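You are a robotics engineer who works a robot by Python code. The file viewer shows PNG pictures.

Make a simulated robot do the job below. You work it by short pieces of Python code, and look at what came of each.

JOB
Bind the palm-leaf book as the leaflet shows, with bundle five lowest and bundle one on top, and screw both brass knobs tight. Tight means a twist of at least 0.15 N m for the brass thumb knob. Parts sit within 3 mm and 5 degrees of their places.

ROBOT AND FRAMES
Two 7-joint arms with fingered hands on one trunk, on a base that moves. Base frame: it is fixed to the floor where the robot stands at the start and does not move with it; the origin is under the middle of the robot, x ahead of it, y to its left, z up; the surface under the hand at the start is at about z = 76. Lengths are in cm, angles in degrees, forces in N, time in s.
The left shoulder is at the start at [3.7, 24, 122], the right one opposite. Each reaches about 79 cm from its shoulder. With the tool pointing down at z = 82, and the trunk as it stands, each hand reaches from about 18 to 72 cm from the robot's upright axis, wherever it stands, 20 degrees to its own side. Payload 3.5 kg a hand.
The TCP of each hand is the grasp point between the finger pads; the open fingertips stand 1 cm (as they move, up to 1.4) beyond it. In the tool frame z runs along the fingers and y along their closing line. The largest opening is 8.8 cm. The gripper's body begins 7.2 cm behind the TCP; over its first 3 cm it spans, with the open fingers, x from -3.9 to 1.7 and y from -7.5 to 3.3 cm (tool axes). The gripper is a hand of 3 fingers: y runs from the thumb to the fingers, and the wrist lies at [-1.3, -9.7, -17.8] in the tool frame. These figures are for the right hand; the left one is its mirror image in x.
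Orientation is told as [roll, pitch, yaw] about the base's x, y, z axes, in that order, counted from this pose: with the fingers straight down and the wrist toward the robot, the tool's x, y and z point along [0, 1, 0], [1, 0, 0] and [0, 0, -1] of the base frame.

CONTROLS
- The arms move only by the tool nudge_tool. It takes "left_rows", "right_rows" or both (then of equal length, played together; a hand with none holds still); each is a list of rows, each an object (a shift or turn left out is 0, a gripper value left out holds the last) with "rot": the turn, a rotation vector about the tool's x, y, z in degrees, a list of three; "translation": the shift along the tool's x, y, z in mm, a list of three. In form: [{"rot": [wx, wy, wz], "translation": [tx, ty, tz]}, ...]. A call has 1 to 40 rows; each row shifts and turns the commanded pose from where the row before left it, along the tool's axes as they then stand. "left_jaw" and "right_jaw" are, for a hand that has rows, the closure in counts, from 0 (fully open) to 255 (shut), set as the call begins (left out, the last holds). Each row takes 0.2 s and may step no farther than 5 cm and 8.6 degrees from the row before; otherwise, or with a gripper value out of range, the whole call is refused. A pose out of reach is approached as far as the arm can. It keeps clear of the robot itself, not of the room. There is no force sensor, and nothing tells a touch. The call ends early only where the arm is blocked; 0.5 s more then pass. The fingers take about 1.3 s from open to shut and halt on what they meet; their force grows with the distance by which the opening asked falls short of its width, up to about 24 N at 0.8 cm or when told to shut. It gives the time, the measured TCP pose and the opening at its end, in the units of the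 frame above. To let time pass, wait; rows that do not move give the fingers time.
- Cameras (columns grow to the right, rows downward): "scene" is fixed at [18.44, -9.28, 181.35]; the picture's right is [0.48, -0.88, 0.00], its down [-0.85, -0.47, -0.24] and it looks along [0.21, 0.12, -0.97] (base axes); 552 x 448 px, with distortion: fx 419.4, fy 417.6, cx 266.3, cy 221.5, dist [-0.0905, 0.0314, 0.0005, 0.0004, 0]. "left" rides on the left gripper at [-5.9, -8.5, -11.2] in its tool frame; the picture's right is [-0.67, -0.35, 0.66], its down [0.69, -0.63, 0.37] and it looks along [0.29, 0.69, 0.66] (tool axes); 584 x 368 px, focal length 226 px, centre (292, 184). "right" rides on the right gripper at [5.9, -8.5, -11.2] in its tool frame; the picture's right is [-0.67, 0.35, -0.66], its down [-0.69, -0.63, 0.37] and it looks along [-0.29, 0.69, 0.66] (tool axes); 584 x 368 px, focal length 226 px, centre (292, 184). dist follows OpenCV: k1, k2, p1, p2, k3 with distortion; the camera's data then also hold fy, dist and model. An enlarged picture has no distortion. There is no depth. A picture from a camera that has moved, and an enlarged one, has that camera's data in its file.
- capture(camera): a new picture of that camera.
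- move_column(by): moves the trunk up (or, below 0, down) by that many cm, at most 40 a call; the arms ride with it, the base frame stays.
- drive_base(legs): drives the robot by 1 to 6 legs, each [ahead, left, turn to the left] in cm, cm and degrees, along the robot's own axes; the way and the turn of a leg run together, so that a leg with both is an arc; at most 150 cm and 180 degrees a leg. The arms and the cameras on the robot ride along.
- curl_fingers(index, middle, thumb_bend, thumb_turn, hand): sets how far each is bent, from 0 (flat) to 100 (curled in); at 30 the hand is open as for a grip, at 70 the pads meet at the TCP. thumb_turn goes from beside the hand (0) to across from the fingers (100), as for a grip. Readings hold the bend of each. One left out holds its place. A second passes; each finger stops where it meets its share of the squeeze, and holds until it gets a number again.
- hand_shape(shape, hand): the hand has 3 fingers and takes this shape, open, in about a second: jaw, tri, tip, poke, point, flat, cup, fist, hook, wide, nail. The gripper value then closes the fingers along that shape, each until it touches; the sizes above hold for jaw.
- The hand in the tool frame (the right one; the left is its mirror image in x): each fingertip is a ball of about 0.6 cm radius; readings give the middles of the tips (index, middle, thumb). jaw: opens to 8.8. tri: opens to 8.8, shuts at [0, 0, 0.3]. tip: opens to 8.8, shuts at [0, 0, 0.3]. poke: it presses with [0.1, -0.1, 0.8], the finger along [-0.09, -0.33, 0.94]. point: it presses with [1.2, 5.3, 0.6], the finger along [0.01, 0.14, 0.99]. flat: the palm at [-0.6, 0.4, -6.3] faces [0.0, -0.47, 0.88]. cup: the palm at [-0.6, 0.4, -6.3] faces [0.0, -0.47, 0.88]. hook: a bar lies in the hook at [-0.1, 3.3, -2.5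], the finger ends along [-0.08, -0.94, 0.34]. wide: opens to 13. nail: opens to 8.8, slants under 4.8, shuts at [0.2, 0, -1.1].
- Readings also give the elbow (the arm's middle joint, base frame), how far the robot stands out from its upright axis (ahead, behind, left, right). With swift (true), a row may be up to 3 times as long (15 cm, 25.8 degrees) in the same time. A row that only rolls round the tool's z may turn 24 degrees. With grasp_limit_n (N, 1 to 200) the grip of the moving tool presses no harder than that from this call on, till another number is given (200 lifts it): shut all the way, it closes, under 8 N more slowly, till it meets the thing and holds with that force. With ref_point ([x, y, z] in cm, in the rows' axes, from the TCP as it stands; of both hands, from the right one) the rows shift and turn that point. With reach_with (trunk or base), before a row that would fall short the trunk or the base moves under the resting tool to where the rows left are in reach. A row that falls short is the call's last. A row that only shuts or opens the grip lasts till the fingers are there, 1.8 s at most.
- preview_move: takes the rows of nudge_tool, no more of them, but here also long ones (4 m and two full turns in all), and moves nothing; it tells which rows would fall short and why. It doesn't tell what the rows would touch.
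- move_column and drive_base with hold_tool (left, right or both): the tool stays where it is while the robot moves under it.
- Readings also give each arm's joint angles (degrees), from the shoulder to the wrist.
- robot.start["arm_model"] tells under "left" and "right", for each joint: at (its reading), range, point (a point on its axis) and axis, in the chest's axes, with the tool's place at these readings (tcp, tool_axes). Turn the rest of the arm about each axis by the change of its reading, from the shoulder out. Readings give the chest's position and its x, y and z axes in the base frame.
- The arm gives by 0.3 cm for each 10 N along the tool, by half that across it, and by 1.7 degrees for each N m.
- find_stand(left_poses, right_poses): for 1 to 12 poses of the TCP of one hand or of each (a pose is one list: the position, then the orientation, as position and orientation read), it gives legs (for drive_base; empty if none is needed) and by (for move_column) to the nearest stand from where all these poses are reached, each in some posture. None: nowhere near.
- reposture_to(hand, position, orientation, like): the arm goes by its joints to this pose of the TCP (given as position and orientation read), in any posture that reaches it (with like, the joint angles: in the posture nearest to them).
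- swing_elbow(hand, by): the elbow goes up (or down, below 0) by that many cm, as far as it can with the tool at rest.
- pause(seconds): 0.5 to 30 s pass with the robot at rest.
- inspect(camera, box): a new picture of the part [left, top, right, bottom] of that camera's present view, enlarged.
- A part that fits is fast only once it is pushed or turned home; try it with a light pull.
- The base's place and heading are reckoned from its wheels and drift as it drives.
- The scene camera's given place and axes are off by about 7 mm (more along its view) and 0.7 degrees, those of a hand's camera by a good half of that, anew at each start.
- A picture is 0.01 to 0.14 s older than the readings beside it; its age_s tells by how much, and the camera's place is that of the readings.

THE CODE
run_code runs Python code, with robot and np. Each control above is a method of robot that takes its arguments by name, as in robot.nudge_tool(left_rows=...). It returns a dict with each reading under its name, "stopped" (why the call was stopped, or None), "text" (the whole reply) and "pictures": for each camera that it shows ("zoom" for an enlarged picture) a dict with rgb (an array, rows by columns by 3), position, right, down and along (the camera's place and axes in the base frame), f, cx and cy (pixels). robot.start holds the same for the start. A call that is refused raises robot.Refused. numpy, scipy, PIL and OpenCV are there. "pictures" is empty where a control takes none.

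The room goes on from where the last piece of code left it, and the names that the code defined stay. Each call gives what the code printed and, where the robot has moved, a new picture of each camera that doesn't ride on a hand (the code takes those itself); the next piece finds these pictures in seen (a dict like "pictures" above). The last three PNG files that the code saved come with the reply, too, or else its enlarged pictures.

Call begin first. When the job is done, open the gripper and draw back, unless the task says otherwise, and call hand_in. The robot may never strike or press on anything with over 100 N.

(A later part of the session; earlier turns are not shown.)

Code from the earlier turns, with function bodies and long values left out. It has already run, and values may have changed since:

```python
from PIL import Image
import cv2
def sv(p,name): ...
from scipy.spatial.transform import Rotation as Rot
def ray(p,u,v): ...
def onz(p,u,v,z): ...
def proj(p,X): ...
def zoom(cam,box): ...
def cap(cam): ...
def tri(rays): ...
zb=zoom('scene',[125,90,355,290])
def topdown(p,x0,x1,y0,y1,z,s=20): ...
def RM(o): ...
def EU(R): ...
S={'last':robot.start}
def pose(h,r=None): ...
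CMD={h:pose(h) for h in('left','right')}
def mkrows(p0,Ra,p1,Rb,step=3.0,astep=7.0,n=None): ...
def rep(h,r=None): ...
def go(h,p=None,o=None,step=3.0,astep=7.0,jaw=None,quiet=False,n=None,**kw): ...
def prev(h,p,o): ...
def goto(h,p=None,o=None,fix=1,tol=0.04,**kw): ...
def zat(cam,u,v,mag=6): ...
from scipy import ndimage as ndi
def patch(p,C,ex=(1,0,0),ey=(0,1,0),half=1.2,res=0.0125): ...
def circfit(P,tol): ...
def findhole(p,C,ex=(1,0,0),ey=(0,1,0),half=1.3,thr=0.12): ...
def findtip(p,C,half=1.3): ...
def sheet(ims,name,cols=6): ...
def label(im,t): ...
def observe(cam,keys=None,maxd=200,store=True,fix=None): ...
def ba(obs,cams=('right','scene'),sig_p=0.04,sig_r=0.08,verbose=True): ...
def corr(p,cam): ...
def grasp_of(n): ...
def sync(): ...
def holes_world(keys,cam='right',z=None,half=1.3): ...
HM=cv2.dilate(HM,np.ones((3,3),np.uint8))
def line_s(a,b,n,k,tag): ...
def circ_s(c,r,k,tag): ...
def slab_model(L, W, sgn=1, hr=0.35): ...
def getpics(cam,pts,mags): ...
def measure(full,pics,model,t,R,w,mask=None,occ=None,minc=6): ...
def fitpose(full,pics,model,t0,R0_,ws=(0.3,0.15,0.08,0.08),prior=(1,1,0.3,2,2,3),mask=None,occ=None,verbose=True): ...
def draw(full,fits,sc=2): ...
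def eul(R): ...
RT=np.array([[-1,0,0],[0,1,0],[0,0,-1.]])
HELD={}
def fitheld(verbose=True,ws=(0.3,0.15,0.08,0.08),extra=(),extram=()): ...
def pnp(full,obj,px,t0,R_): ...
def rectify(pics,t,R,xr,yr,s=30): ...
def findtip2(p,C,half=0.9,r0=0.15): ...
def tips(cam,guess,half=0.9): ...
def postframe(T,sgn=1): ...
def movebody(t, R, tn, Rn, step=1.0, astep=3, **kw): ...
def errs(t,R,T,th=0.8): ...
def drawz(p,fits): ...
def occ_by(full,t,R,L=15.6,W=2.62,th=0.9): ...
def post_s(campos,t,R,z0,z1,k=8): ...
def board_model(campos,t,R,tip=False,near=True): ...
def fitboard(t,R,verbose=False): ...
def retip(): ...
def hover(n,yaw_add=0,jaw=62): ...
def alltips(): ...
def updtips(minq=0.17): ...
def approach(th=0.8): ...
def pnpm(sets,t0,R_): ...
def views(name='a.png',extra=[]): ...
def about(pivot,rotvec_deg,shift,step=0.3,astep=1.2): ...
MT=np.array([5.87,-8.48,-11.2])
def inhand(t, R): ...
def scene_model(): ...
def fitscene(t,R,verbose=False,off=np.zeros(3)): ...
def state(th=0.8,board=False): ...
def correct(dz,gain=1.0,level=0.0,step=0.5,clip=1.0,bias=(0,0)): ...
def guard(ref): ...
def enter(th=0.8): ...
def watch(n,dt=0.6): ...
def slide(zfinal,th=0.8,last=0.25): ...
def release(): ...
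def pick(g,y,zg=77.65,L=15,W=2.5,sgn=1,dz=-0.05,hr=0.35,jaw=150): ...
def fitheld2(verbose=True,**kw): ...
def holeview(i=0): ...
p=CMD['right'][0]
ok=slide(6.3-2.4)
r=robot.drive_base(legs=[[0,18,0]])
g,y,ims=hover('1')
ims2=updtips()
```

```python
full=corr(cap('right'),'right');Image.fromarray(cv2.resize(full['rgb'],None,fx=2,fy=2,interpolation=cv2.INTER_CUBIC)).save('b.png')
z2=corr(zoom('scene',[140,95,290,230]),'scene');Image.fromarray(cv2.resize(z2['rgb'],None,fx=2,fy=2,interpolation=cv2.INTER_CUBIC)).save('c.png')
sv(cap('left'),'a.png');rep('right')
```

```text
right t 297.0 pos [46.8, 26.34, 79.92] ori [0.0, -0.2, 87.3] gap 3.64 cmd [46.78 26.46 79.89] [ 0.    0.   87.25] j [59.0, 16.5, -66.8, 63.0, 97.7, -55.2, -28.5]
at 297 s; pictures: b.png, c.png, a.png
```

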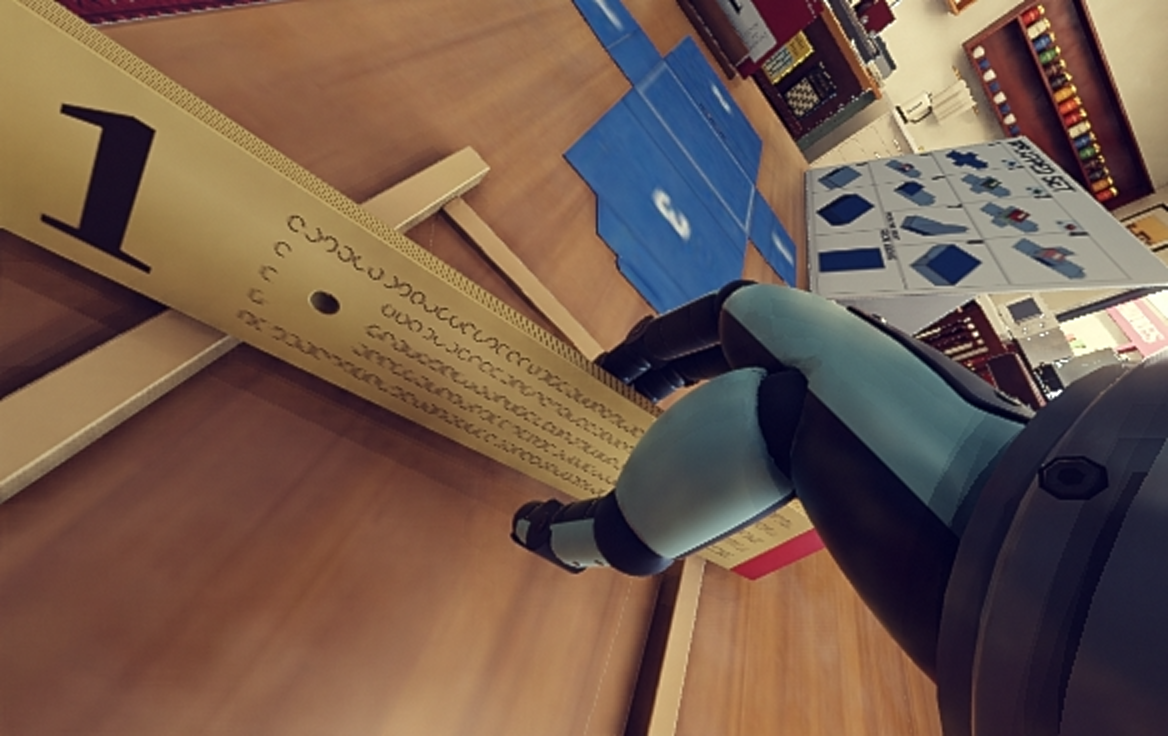

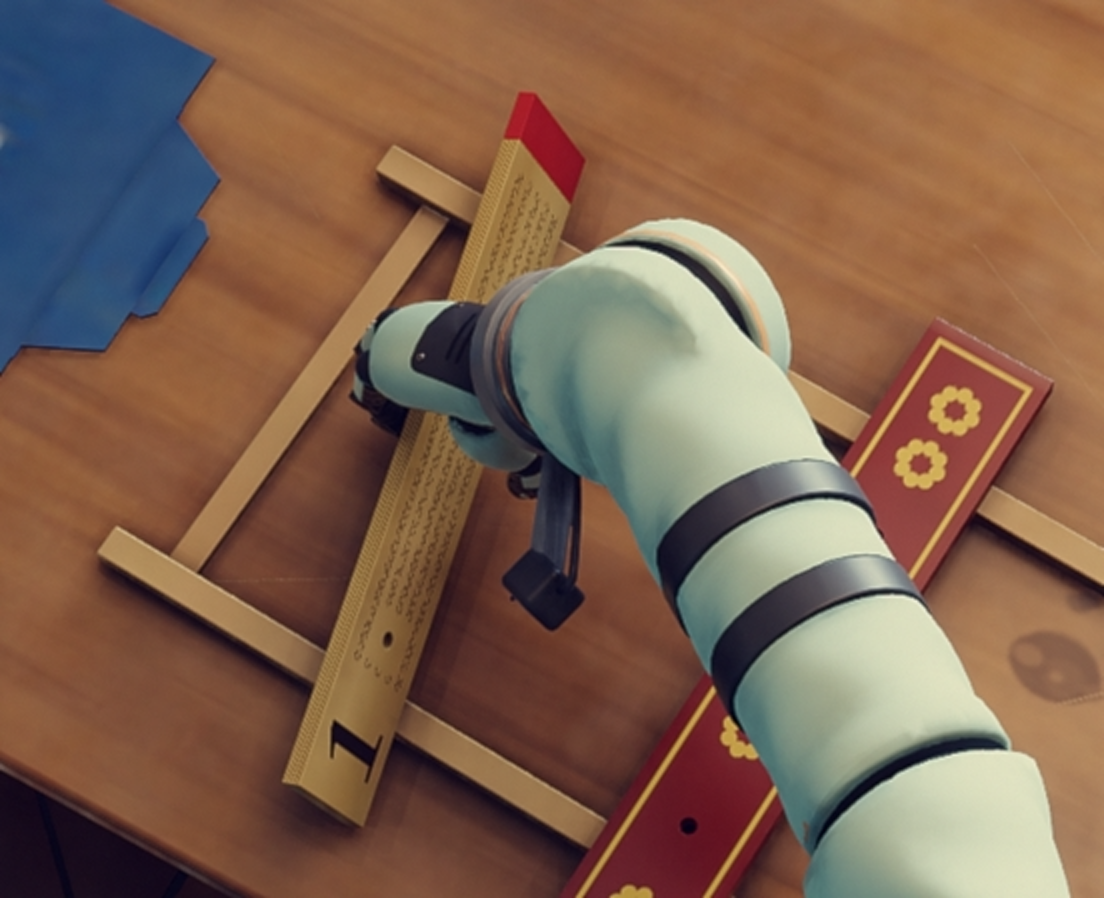

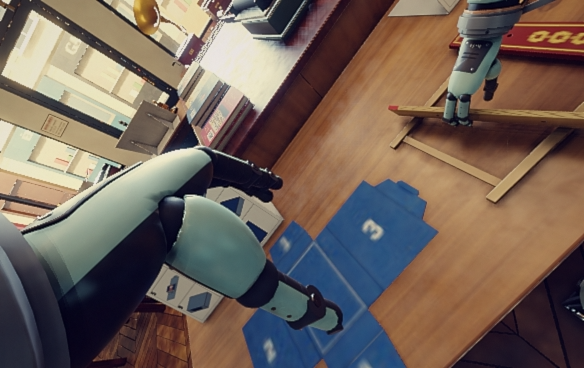

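```python
t0=np.array([46.8,26,79]);Ri=Rot.from_euler('xyz',[55,0,-3],degrees=True).as_matrix()
t1,R1,e=pnpm([(z2,[[-15,2.5,0],[-15,-2.5,0],[15,2.5,0],[15,-2.5,0],[-8,0,0]],np.array([(298,785),(362,826),(533,94),(586,160),(388,639)])/2),(full,[[-8,0,0],[15,-2.5,0]],np.array([(323,302),(751,580)])/2)],t0,Ri)
print(t1,eul(R1),e)
for q in([0,-2.5,-.8],[0,2.5,-.8],[0,2.5,0],[-10,-2.5,-.8],[10,-2.5,-.8]):print(q,t1+R1@np.array(q))
pm,Rm=pose('right')
for f in S['last']['right_fingertips']:print(pm+Rm@np.array(f),R1.T@(pm+Rm@np.array(f)-t1))
```

```text
[46.47 26.59 80.05] [71.97  1.66 13.96] [ 0.05 -0.    0.01  0.19  0.01 -0.01 -0.14  0.13 -0.02  0.07  0.21  0.02  0.11  0.15]
[0, -2.5, -0.8] [46.4  26.56 77.43]
[0, 2.5, -0.8] [46.16 28.09 82.18]
[0, 2.5, 0] [46.35 27.36 82.43]
[-10, -2.5, -0.8] [36.7  24.15 77.72]
[10, -2.5, -0.8] [56.1  28.97 77.14]
[46.44 28.76 79.56] [ 0.51  0.2  -2.16]
[47.77 28.7  79.64] [ 1.78  0.19 -1.76]
[46.71 23.87 79.77] [-0.41 -1.11  2.47]
at 297 s; pictures: none, as the robot has not moved
```

```python
ims=[]
for j,dz in((120,-0.5),(90,-0.5),(60,-0.5),(25,-0.5)):
    go('right',CMD['right'][0]+[0,0.1,dz],jaw=j,n=4)
    ims.append(cap('right')['rgb'])
sheet(ims,'a.png',2)
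```

```text
right t 298.1 pos [46.73, 26.36, 79.38] ori [0.1, -0.2, 87.3] gap 4.52 cmd [46.78 26.56 79.39] [ 0.    0.   87.25] j [58.6, 15.7, -66.7, 61.7, 97.8, -54.9, -29.6]  
right t 299.1 pos [46.89, 26.5, 79.1] ori [0.1, 0.0, 87.4] gap 5.65 cmd [46.78 26.66 78.89] [ 0.    0.   87.25] j [58.4, 15.3, -66.7, 61.0, 97.7, -54.7, -30.3]  
right t 300.4 pos [46.92, 26.48, 78.56] ori [0.0, 0.0, 87.3] gap 6.65 cmd [46.78 26.76 78.39] [ 0.    0.   87.25] j [58.1, 14.5, -66.5, 59.5, 97.8, -54.4, -31.5]  
right t 301.5 pos [46.71, 26.67, 77.94] ori [0.0, -0.1, 87.4] gap 7.85 cmd [46.78 26.86 77.89] [ 0.    0.   87.25] j [57.7, 13.8, -66.4, 58.2, 97.8, -54.0, -32.7]
at 302 s; pictures: scene, a.png
```

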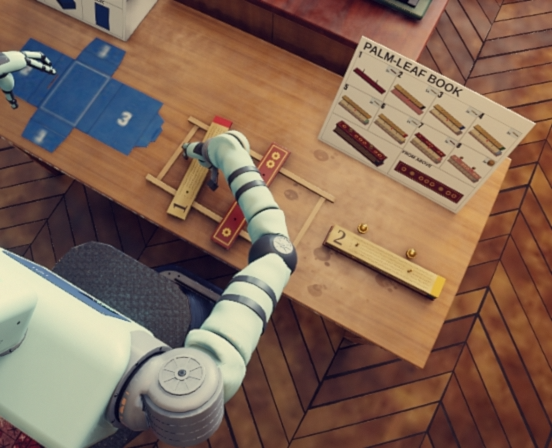

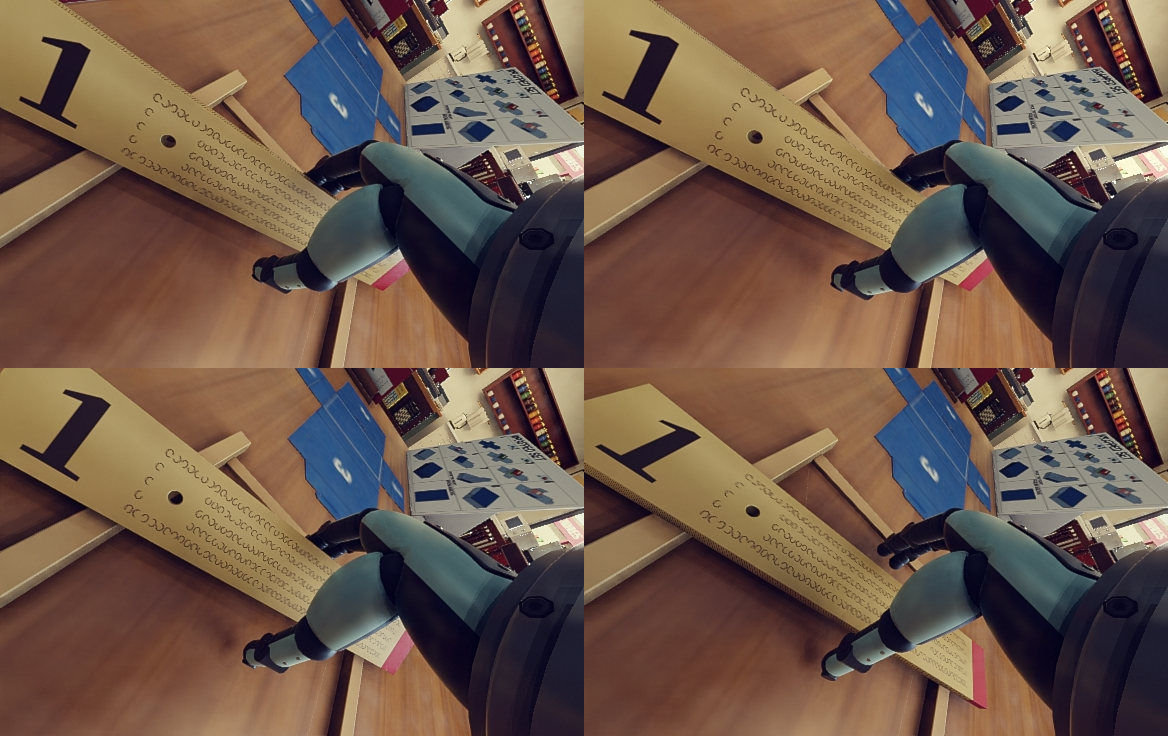

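```python
go('right',CMD['right'][0]+[0,0,2.2],step=0.7)
full=corr(cap('right'),'right')
z2=corr(zoom('scene',[140,95,290,230]),'scene')
sheet([full['rgb'],z2['rgb']],'a.png')
pm,Rm=pose('right')
best=None
for yaw in(3,6,9):
  for yy in(26.6,27.1,27.6):
    HELD['t']=Rm.T@(np.array([46.6,yy,77.72])-pm);HELD['R']=Rm.T@Rot.from_euler('z',yaw,degrees=True).as_matrix()
    t,R,full,pics,f=fitheld(verbose=False,ws=(0.5,0.3,0.15,0.08));s=np.mean(np.abs(f[1])<0.025)*min(1,len(f[1])/95)
    if best is None or s>best[0]:best=(s,t,R,f)
s,t,R,f=best;print(s,t,eul(R));HELD['t']=Rm.T@(t-pm);HELD['R']=Rm.T@R
Image.fromarray(draw(full,[f])).save('b.png')
```

```text
right t 302.8 pos [46.82, 26.66, 80.01] ori [-0.1, 0.0, 87.4] gap 7.85 cmd [46.78 26.86 80.09] [ 0.    0.   87.25] j [59.9, 16.4, -68.2, 62.9, 98.4, -54.3, -28.2]  
0.9622641509433962 [46.42 26.79 77.62] [-0.02  0.05  5.79]
at 303 s; pictures: scene, a.png, b.png
```

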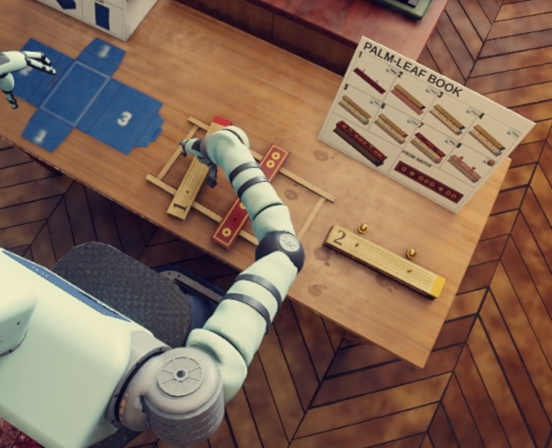

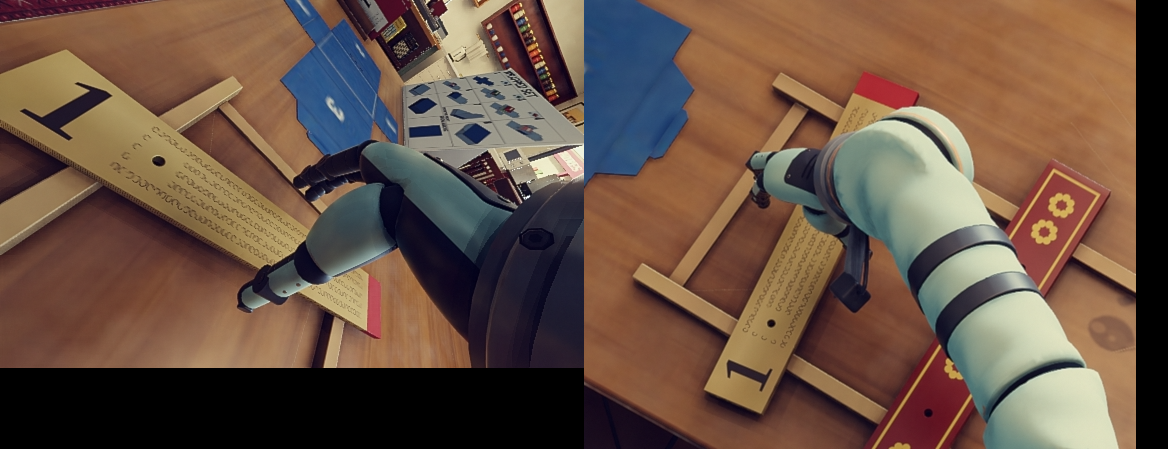

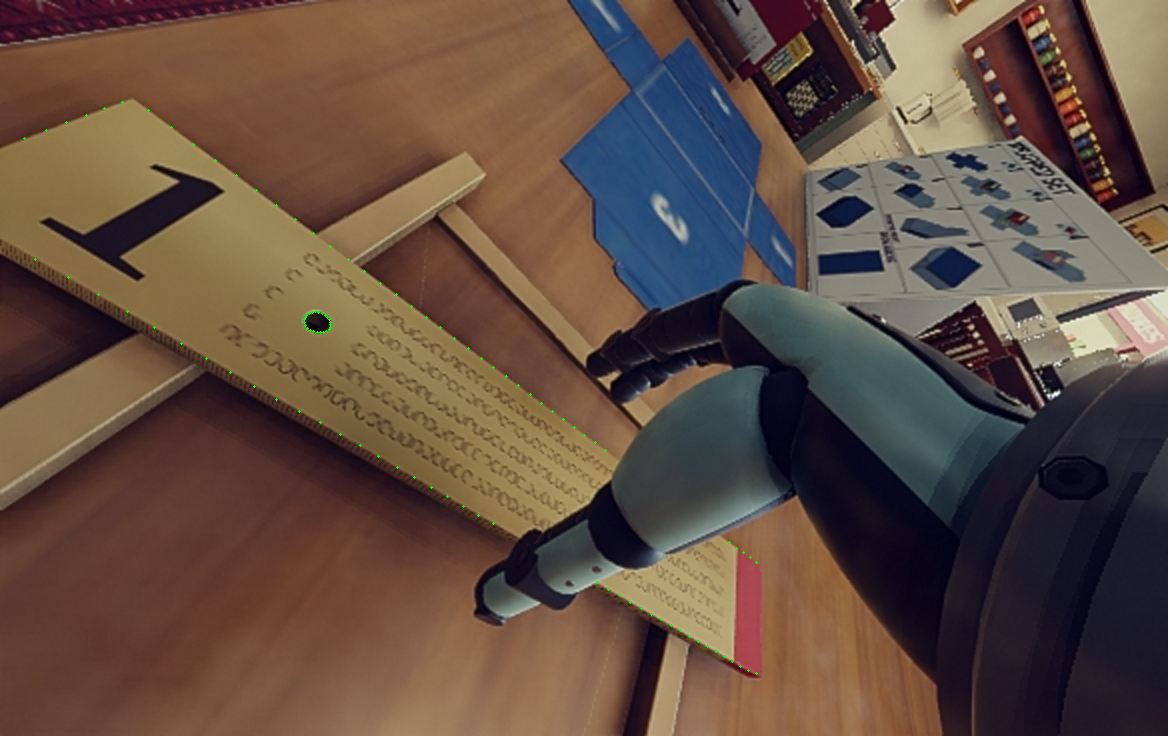

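```python
def refit(t,R):
    pm,Rm=pose('right');HELD['t']=Rm.T@(t-pm);HELD['R']=Rm.T@R
    t,R,full,pics,f1=fitheld2(verbose=False);ih=inhand(t,R);print(f"score {HELD['score']:.2f}",ih)
    return t,R,ih
def pick2(t,R,zin=0.12,jpre=100,jaw=150):
    y=eul(R)[2]+90
    go('right',[t[0],t[1],t[2]+1.7],[0,0,y],step=1.2,jaw=65,quiet=True)
    t,R,ih=refit(t,R)
    for i in range(5):
        assert HELD['score']>0.6 and np.abs(ih[0][:2]).max()<0.7
        rem=ih[0][2]-zin
        if abs(rem)<0.06 and abs(ih[0][1])<0.15:break
        pc,Rc=CMD['right'];dzz=rem-0.4 if rem>0.8 else rem*0.9
        go('right',pc+Rc@np.array([0.7*(ih[0][0]+0.05),0.7*ih[0][1],dzz]),step=0.5,quiet=True)
        t,R,ih=refit(t,R)
    go('right',jaw=jpre,n=3,quiet=True);print(S['last']['right_fingertips'])
    go('right',jaw=jaw,n=6,grasp_limit_n=200);print(S['last']['right_fingertips'])
    t,R,ih=refit(t,R)
    assert HELD['score']>0.7 and abs(ih[1][0])<2.5
    go('right',CMD['right'][0]+[0,0,2.4],step=0.6,quiet=True)
    t,R,full,pics,f1=fitheld2();print(inhand(t,R))
    return t,R,full,pics,f1
t,R,full,pics,f1=pick2(t,R)
Image.fromarray(draw(full,[f1])).save('a.png')
```

```text
score 0.93 (array([0.04, 0.02, 1.76]), array([0.19, 0.02, 0.24]))
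score 0.90 (array([0.  , 0.1 , 0.65]), array([ 0.38, -0.01,  0.38]))
score 0.90 (array([-0.11,  0.02,  0.14]), array([-0.07, -0.11,  0.15]))
[[0.51, 3.16, 0.4], [-0.94, 3.33, 0.31], [0.0, -3.4, 0.23]]
right t 308.6 pos [46.26, 26.69, 77.85] ori [0.1, 0.0, 95.8] gap 4.17 cmd [46.32 26.87 77.6 ] [ 0.    0.   95.79] j [58.5, 11.6, -65.4, 53.1, 105.3, -59.7, -43.9]  
[[0.49, 2.65, 0.34], [-0.97, 2.79, 0.35], [0.01, -2.96, 0.2]]
score 0.92 (array([-0.1 , -0.11,  0.05]), array([-0.49, -0.06, -0.05]))
 held score 0.93 in hand [-0.14 -0.24 -0.1 ] [-0.2   1.19  0.17] world [46.38 26.47 80.14] [-0.3   1.29  5.97]
(array([-0.13, -0.14,  0.05]), array([-0.37,  1.17,  0.24]))
at 310 s; pictures: scene, a.png
```

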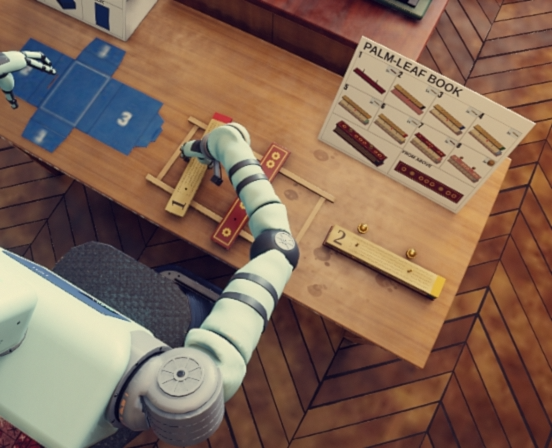

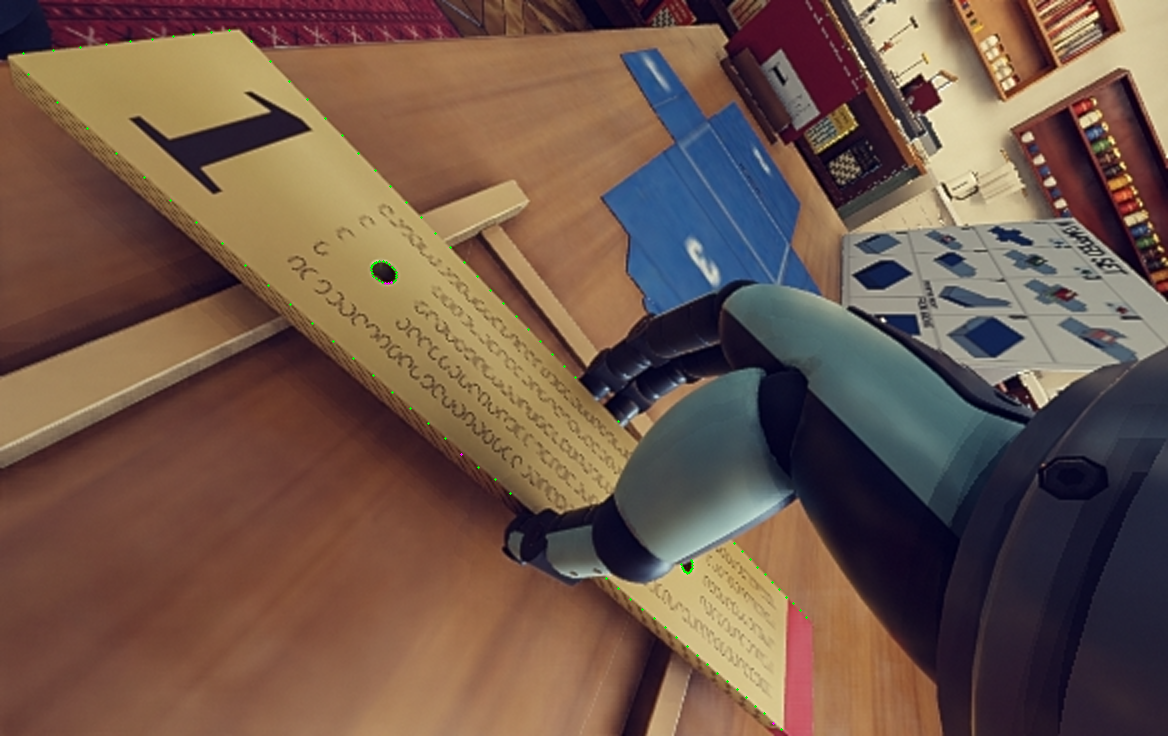

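```python
p=CMD['right'][0];go('right',[p[0],p[1],89],step=2,quiet=True)
go('right',[45,-3,89],step=2,quiet=True)
go('right',[46.5,-26.6,88],[0,0,1],step=1.5,astep=4)
S['off']=np.array([0.15,0,0])
approach()
sheet([S['full']['rgb']]+[drawz(p,[S['f2']]) for p in S['pss'][::2]],'b.png',3)
```

```text
right t 321.4 pos [46.53, -26.69, 88.05] ori [0.0, 0.1, 1.3] gap 4.19 cmd [ 46.5 -26.6  88. ] [0. 0. 1.] j [29.8, 85.8, -52.7, 95.4, 71.5, -32.5, 40.7]  
 held score 0.96 in hand [-0.09 -0.01 -0.03] [-0.02 -0.15  0.07] world [ 46.52 -26.78  88.08] [ -0.12  -0.15 -88.63]
held 0.96 [-0.09 -0.14  0.06] [-0.29 -0.23 -0.26] tilt [-0.21 -0.19] | scene(117) d[ 0.08 -0.03] [ 0.15 -0.14  2.01] [ 0.07 -0.14  2.05]
  -> [46.51, -26.53, 85.29] [0.4, -0.3, 0.9] 4.19 
held 0.95 [-0.05 -0.14  0.07] [-0.25 -0.1  -1.15] tilt [0.19 0.37] | scene(110) d[ 0.12 -0.25] [0.28 0.11 1.41] [-0.01  0.11  1.32]
  -> [46.46, -26.42, 84.64] [0.4, -0.1, 2.1] 4.19 
held 0.92 [ 0.48 -0.47 -0.41] [-3.41 -0.2  -0.96] tilt [-3.21  0.27] | scene(79) d[ 0.22 -0.51] [-0.25  0.04  1.37] [-0.2   0.04  1.3 ]
  -> [46.52, -26.54, 83.87] [0.5, -0.1, 2.0] 4.18 
held 0.92 [ 0.42 -0.47 -0.42] [-3.59 -0.23  0.32] tilt [-3.31  0.36] | scene(77) d[ 0.34 -0.67] [-0.19 -0.09  0.45] [ 0.18 -0.08  0.36]
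at 325 s; pictures: scene, b.png
```

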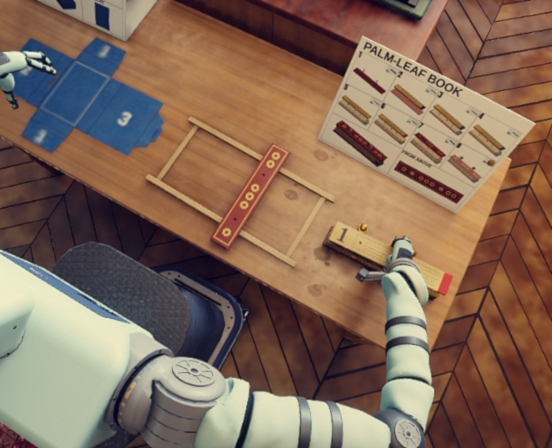

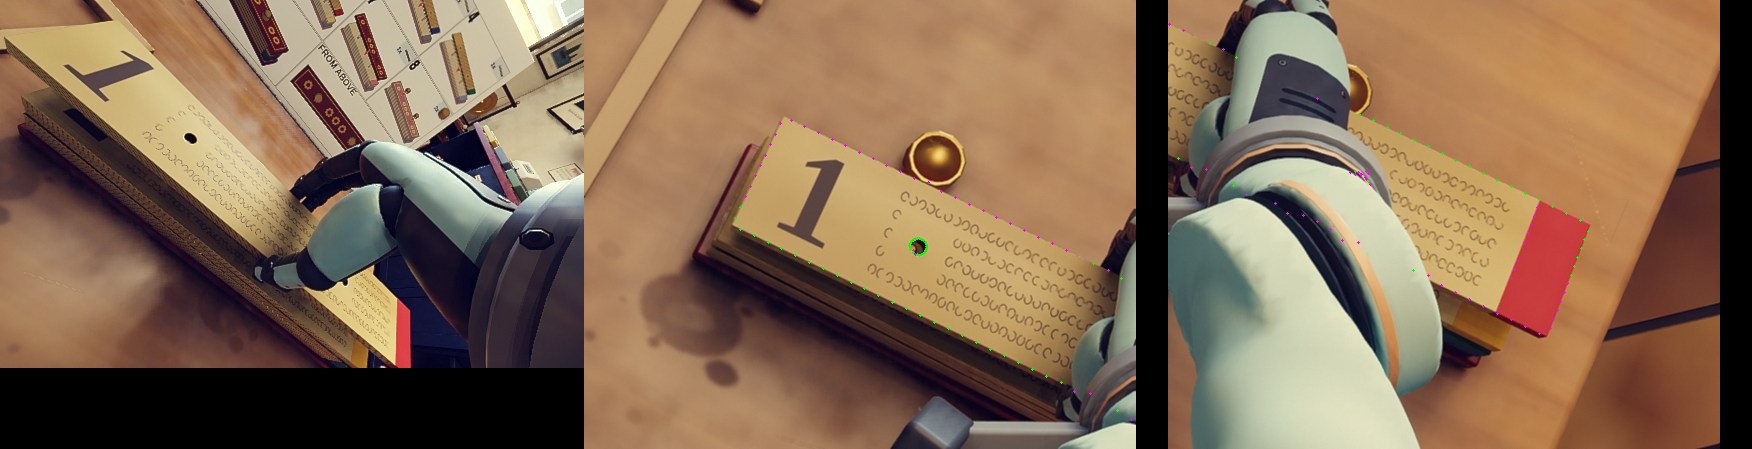

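```python
go('right',CMD['right'][0]+[0,0,0.8],step=0.3)
RN=np.array([[-0.6687,0.3511,-0.6554],[-0.6864,-0.6303,0.3628],[-0.2857,0.6925,0.6625]]).T
def toolcam():
    p=cap('right');Rc=np.array([p['right'],p['down'],p['along']]).T
    Rt=Rc@RN.T;return p['position']-Rt@MT,Rt
def setref(ih):HELD['ref']=(ih[0].copy(),RT@Rot.from_euler('xyz',ih[1],degrees=True).as_matrix())
fitheld_free=fitheld2
def fitheld2(verbose=True,**kw):
    if HELD.get('ref') is None:return fitheld_free(verbose=verbose,**kw)
    def score(f):return np.mean(np.abs(f[1])<0.025)*min(1,len(f[1])/95)
    pt,Rt=toolcam();t0=pt+Rt@HELD['ref'][0];Rr=Rt@HELD['ref'][1];sg=HELD['sgn']
    full,pics=getpics('right',[t0+Rr@np.array([a,0,0]) for a in(-13,-8*sg,-3.5,6*sg,11)],[3,4,4,6,5])
    best=None
    for a,ws in [([0,0,0],(0.1,0.08,0.06))]+[(a,(0.22,0.12,0.08,0.06)) for a in([0,0,0],[0,0,1.3],[0,0,-1.3],[0,1.5,0],[0,-1.5,0],[0,0,2.6],[0,0,-2.6],[0,3,0],[0,-3,0],[0,2,1.3],[0,-2,-1.3],[0,2,-1.3],[0,-2,1.3])]:
        t,R,M,r=fitpose(full,pics,HELD['model'],t0,Rr@Rot.from_euler('xyz',a,degrees=True).as_matrix(),mask=HM,ws=ws,prior=(0.05,0.03,0.02,0.15,2,3),verbose=False)
        s=score((M,r))
        if best is None or s>best[0]:best=(s,t,R,(M,r))
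        if best[0]>HELD.get('good',0.9):break
    s,t,R,f=best;pm,Rm=pose('right')
    HELD['t']=Rm.T@(t-pm);HELD['R']=Rm.T@R;HELD['score']=s
    if s>0.8:
        e0=eul(RT.T@HELD['ref'][1]);e1=eul(RT.T@Rt.T@R);setref((HELD['ref'][0],[e0[0],e1[1],e1[2]]))
    if verbose:print(f' held score {s:.2f} world',t,eul(R))
    return t,R,full,pics,f
setref((np.array([-0.07,-0.14,0.06]),[-0.27,-0.15,-0.5]))
S['off']=np.array([0.1,-0.1,0])
state()
Image.fromarray(draw(S['full'],[S['f1']])).save('a.png')
```

```text
right t 326.0 pos [46.61, -26.61, 84.71] ori [0.3, 0.0, 2.0] gap 4.18 cmd [ 46.41 -26.45  84.72] [ 0.16 -0.23  1.86] j [28.3, 81.4, -53.6, 91.2, 68.5, -29.1, 38.5]  
held 0.98 [-0.12 -0.14  0.06] [-0.33 -0.24  0.33] tilt [-0.06  0.12] | scene(112) d[0.04 0.06] [-0.11 -0.11  0.92] [ 0.24 -0.1   0.89]
at 326 s; pictures: scene, a.png
```

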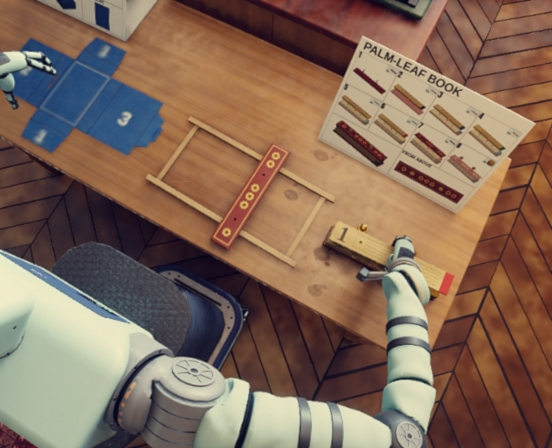

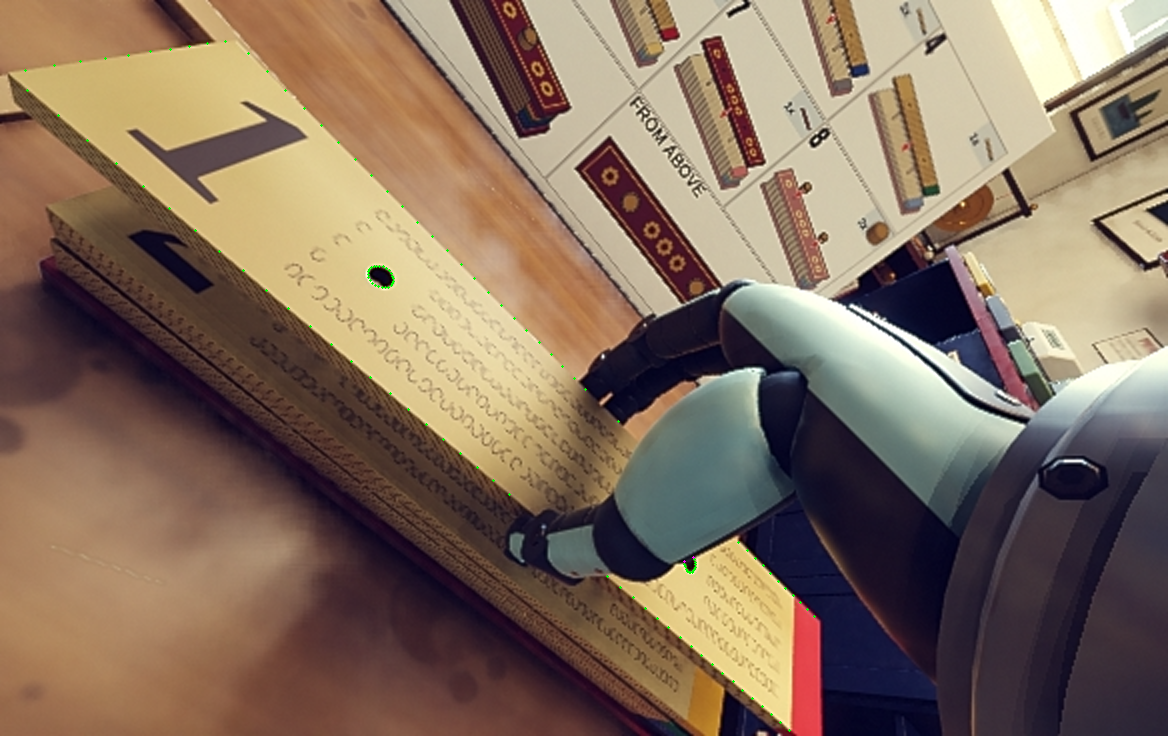

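```python
correct(0.45-S['e'][:,2].min(),gain=0.9,level=0.5);state()
ok=enter();print(ok)
v=holeview()
if ok: ok=slide(6.3-3.2);print(ok)
sheet(v+[cap('right')['rgb']],'v.png',3)
```

```text
-> [46.37, -26.46, 84.31] [0.1, -0.2, 0.8] 4.18 
held 0.94 [-0.12 -0.14  0.06] [-0.4  -0.22  0.26] tilt [-0.03  0.03] | scene(114) d[ 0.02 -0.07] [ 0.02 -0.02  0.54] [-0.   -0.02  0.53]
  -> [46.45, -26.59, 83.86] [0.2, -0.1, 0.8] 4.18 
held 0.96 [-0.11 -0.14  0.06] [-0.32 -0.22  0.2 ] tilt [0.02 0.1 ] | scene(110) d[-0.   -0.09] [0.08 0.   0.08] [0.08 0.   0.05]
  -> [46.43, -26.5, 83.48] [0.2, -0.1, 0.8] 4.18 
held 0.93 [-0.13 -0.15  0.06] [-0.27  0.77 -0.52] tilt [0.01 1.06] | scene(104) d[0.14 0.02] [ 0.14 -0.01 -0.28] [-0.06 -0.01 -0.54]
  -> [46.35, -26.56, 83.16] [0.1, -0.2, 0.9] 4.18 
held 0.96 [-0.1  -0.12  0.06] [-0.39 -1.83 -0.07] tilt [-0.06 -1.62] | scene(116) d[ 0.11 -0.19] [-0.02 -0.06 -0.95] [-0.07 -0.06 -0.55]
  -> [46.37, -26.52, 82.85] [0.1, -0.1, 1.0] 4.2 
held 0.97 [-0.09 -0.12  0.07] [-0.57 -1.17 -0.3 ] tilt [-0.25 -0.95] | scene(113) d[-0.06 -0.07] [-0.02 -0.03 -1.05] [-0.09 -0.02 -0.82]
  -> [46.54, -26.54, 82.59] [0.1, -0.1, 1.5] 4.2 
held 0.94 [-0.1  -0.13  0.06] [-0.56 -0.86 -0.44] tilt [-0.39 -0.63] | scene(114) d[ 0.18 -0.12] [ 0.13 -0.03 -1.37] [ 0.13 -0.03 -1.21]
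True
  -> [46.54, -26.45, 81.91] [0.3, 0.0, 1.5] 4.2 
held 0.97 [-0.1  -0.12  0.07] [-0.62 -1.12 -0.33] tilt [-0.42 -0.85] | scene(109) d[ 0.04 -0.1 ] [ 0.02 -0.05 -2.15] [ 0.05 -0.05 -1.94]
  -> [46.43, -26.46, 81.29] [0.3, 0.0, 1.5] 4.2 
held 0.93 [-0.09 -0.12  0.08] [-0.61 -1.15 -0.34] tilt [-0.46 -0.87] | scene(108) d[ 0.11 -0.1 ] [ 0.01 -0.06 -2.71] [ 0.04 -0.06 -2.5 ]
  -> [46.4, -26.49, 81.05] [0.1, 0.0, 1.4] 4.19 
held 0.94 [-0.13 -0.13  0.06] [-0.55 -0.16  0.24] tilt [-0.29  0.07] | scene(116) d[ 0.09 -0.05] [-0.09 -0.02 -2.77] [ 0.07 -0.02 -2.78]
True
at 335 s; pictures: scene, v.png
```

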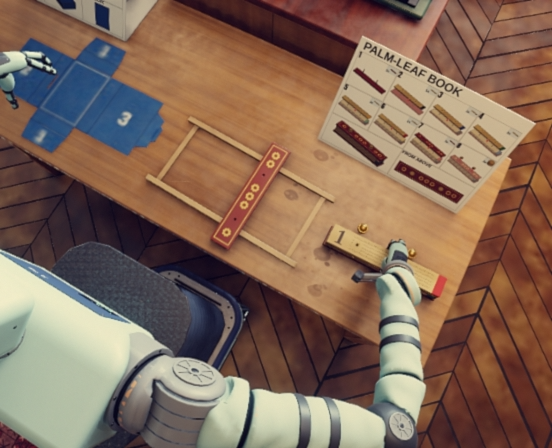

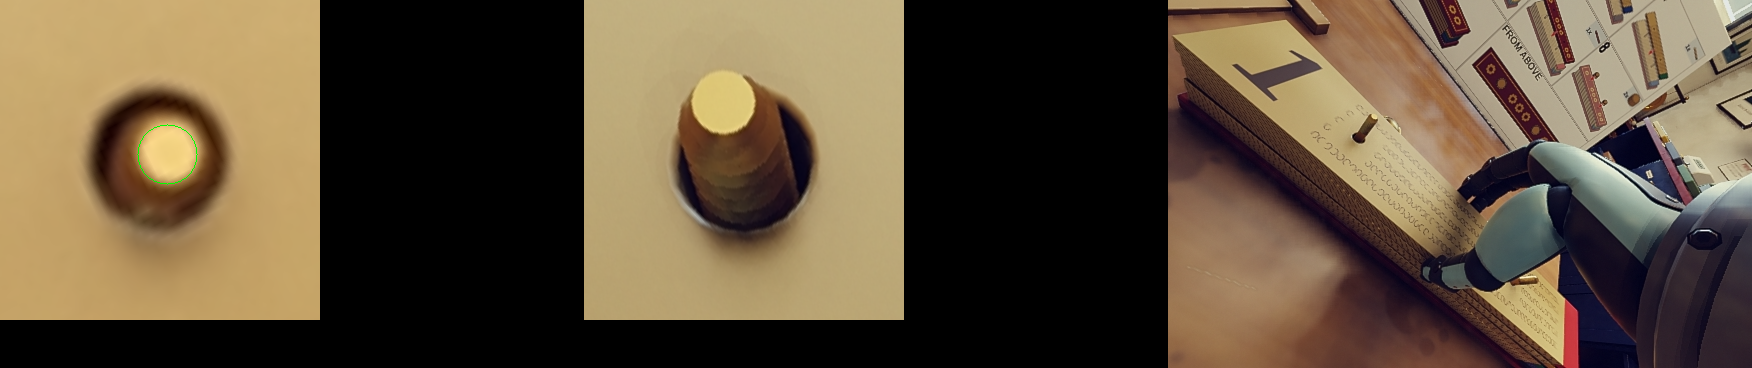

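```python
release();HELD['ref']=None
v=cap('right')['rgb']
g,y,ims=hover('c',jaw=50);print(g,y)
ims2=updtips()
Rc_=Rot.from_euler('z',y-90,degrees=True).as_matrix();tc=g.copy()
full,pics=getpics('right',[tc+Rc_@np.array([a,0,0]) for a in(-13,-8,-3.5,2,7,12)],[3,4,4,4,6,5])
im=rectify(pics+[full],tc,Rc_,(-17,17),(-4,4),50)
cv2.rectangle(im,(int(1.5*50),int(1.3*50)),(int(32.5*50),int(6.7*50)),(0,255,255),1)
Image.fromarray(im).save('a.png')
sheet([v,zoom('scene',[315,215,455,310])['rgb'],full['rgb']],'b.png',3)
```

```text
right t 338.5 pos [46.31, -26.46, 90.01] ori [0.1, 0.0, 1.5] gap 6.5 cmd [ 46.25 -26.26  90.  ] [ 0.1  -0.26  1.15] j [29.8, 88.6, -51.4, 98.3, 73.5, -33.8, 41.3]  
c [array([-0.4 ,  0.17,  0.  ])]
[45.91 10.91 77.93] 87.2753522418271
tip 0 moved [-0. -0.] 0.23872308433055878
tip 1 moved [-0. -0.] 0.2258240431547165
spacing 14.000567958817236
at 343 s; pictures: scene, a.png, b.png
```

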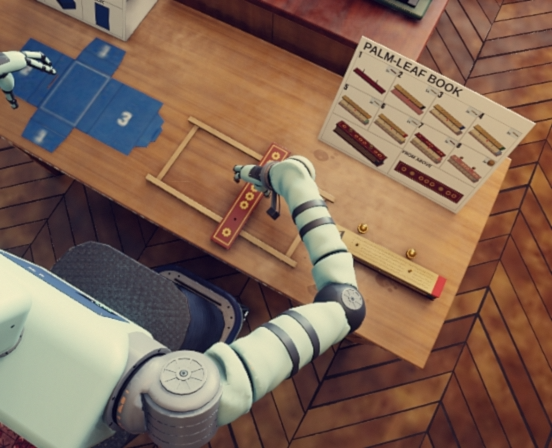

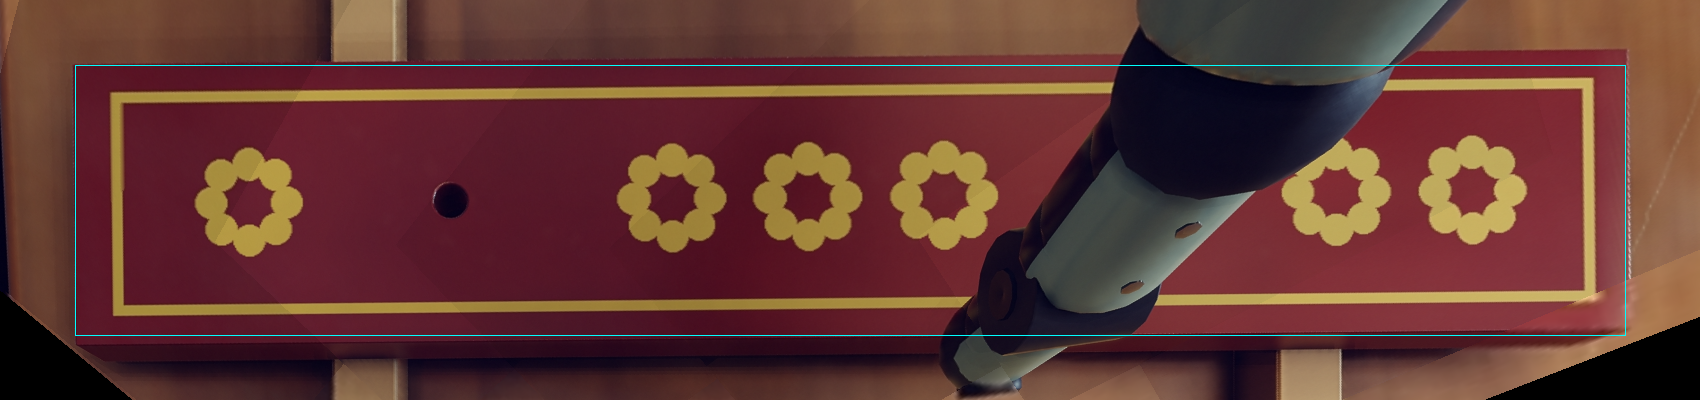

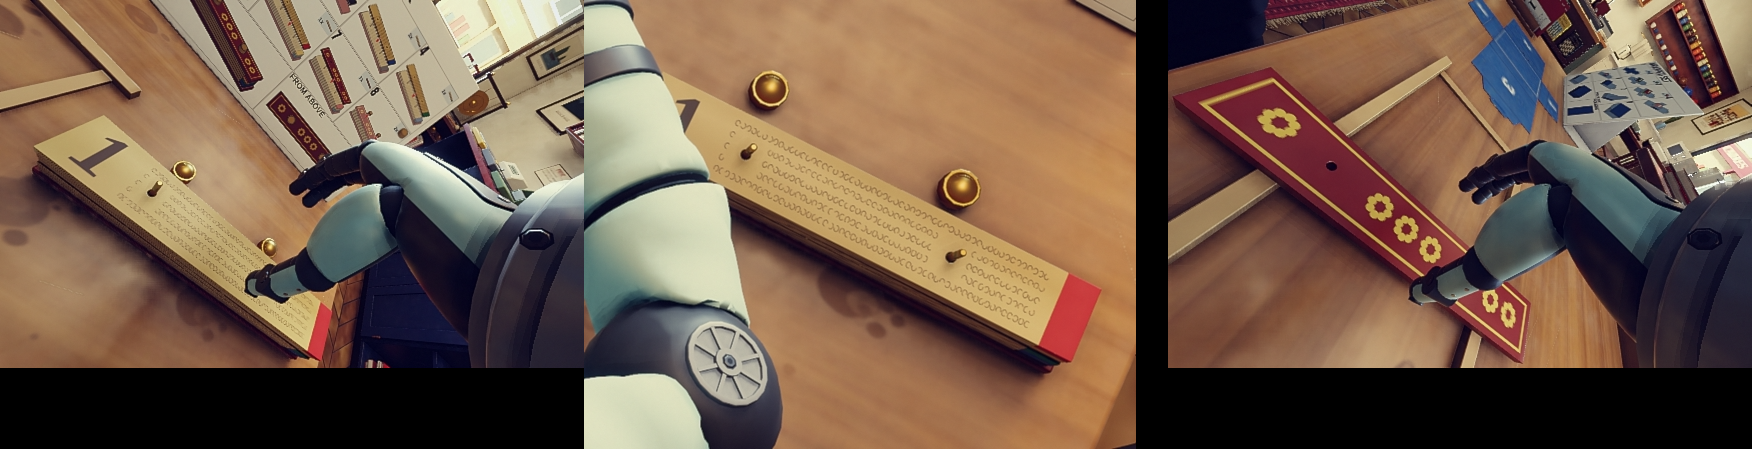

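```python
def measure(full,pics,model,t,R,w,mask=None,occ=None,minc=6):
    out=[];ss=np.linspace(-w,w,41);H,W=full['rgb'].shape[:2]
    for P,n,tg,tag in model:
        X=t+R@P;u,v=proj(full,X)[0]
        if not(2<u<W-2 and 2<v<H-2):continue
        if mask is not None and mask[int(v),int(u)]:continue
        if occ is not None and occ(X):continue
        G=X+ss[:,None,None]*(R@n)+np.array([-1,-.5,0,.5,1])[None,:,None]*(R@tg)
        for p in pics+[full]:
            uv=proj(p,G.reshape(-1,3))
            if uv.min()>1 and uv[:,0].max()<W-1 and uv[:,1].max()<H-1:break
        else: continue
        uv=(uv-0.5).astype(np.float32).reshape(41,5,2)
        V=cv2.remap(p['fl'],uv[...,0],uv[...,1],cv2.INTER_LINEAR).mean(1)
        D=ndi.gaussian_filter1d(V,1.2,axis=0,order=1,mode='nearest')
        g=D[:,1] if tag[0]=='+' else np.linalg.norm(D,axis=1)
        j=g.argmax()
        if j<2 or j>38 or g[j]<=0 or np.linalg.norm(V[min(j+5,40)]-V[max(j-5,0)])<minc:continue
        s=ss[j]+(ss[1]-ss[0])*0.5*(g[j-1]-g[j+1])/(g[j-1]-2*g[j]+g[j+1]-1e-9)
        Y=X+s*(R@n);o=np.array(p['position']);d=(Y-o)/np.linalg.norm(Y-o)
        nn=np.cross(d,R@tg);nn/=np.linalg.norm(nn)
        if nn@(R@n)<0:nn=-nn
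        out.append((P,o,nn,tag,Y))
    return out
def cover_model(xo=14.8,xi=14.58,yo=2.24,yi=2.02):
    m=[]
    for s in(1,-1):
        m+=line_s([-14.2,s*yo,0],[14.2,s*yo,0],[0,-s,0],30,'+yo%d'%s)+line_s([-14.2,s*yi,0],[14.2,s*yi,0],[0,s,0],30,'+yi%d'%s)
        m+=line_s([s*xo,-1.8,0],[s*xo,1.8,0],[-s,0,0],7,'+xo%d'%s)+line_s([s*xi,-1.8,0],[s*xi,1.8,0],[s,0,0],7,'+xi%d'%s)
    m+=circ_s([-8,0,0],0.35,16,'ha')+circ_s([6,0,0],0.35,16,'hb')
    return m
t,R,M,r=fitpose(full,pics,cover_model(),tc,Rc_,ws=(0.4,0.2,0.1,0.08),prior=(1,1,0.1,0.2,0.2,3));print(t,eul(R))
# same model in the scene picture taken at the start
pz=corr(zb,'scene');pz['fl']=cv2.GaussianBlur(pz['rgb'].astype(np.float32),(0,0),0.7)
c0=grasp_of('c')[0]
ts,Rs,M2,r2=fitpose(pz,[],cover_model(),c0,Rc_,ws=(0.4,0.3,0.3),prior=(1,1,0.01,0.02,0.02,3));print(ts-c0,eul(Rs))
```

```text
fit {'+yo1': (25, 26, -0.003), '+yi1': (24, 24, -0.002), '+xo1': (7, 7, 0.001), '+xi1': (7, 7, -0.0), '+yo-1': (26, 28, -0.004), '+yi-1': (28, 28, -0.003), '+xo-1': (7, 7, 0.003), '+xi-1': (7, 7, 0.004), 'ha': (16, 16, 0.005), 'hb': (0, 1, 0.065)}
[45.94 10.97 77.95] [-0.15 -0.12 -2.22]
 fit {'+yo1': (30, 30, 0.016), '+yi1': (0, 30, 0.058), '+xo1': (6, 7, -0.025), '+xi1': (0, 7, 0.112), '+yo-1': (30, 30, 0.018), '+yi-1': (0, 30, 0.05), '+xo-1': (0, 7, -0.058), '+xi-1': (0, 7, 0.165), 'ha': (6, 16, 0.059), 'hb': (1, 16, 0.068)}
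[-0.   -0.01 -0.  ] [-0.    0.01 -2.78]
at 343 s; pictures: none, as the robot has not moved
```

```python
HELD.update(model=cover_model(),sgn=1,L=15.5,W=2.7,ref=None,th=1.0,good=0.88)
t,R,full,pics,f1=pick2(t,R,zin=0.04,jpre=86,jaw=139)
setref(inhand(t,R))
Image.fromarray(draw(full,[f1])).save('a.png')
```

```text
score 0.98 (array([-0.06,  0.05,  1.92]), array([-0.2 , -0.16,  0.06]))
score 0.93 (array([-0.06, -0.03,  0.39]), array([-0.27, -0.16,  0.12]))
score 0.92 (array([-0.05, -0.06,  0.04]), array([-0.24, -0.12,  0.14]))
[[0.43, 3.54, 0.39], [-0.91, 3.58, 0.3], [0.02, -3.61, 0.29]]
right t 349.4 pos [45.9, 10.87, 77.87] ori [0.0, 0.1, 87.8] gap 4.72 cmd [45.95 10.99 77.85] [ 0.    0.   87.78] j [47.7, 36.1, -62.5, 74.5, 106.1, -57.2, -43.2]  
[[0.47, 2.94, 0.26], [-0.95, 3.07, 0.32], [-0.03, -3.2, 0.28]]
score 0.95 (array([-0.17, -0.08,  0.04]), array([-0.26, -0.11,  0.31]))
 held score 0.97 in hand [-0.07 -0.   -0.  ] [-0.43 -0.93  0.43] world [46.11 10.87 80.35] [-0.53 -0.93 -1.86]
(array([-0.14, -0.06,  0.05]), array([-0.57, -1.  ,  0.48]))
at 351 s; pictures: scene, a.png
```

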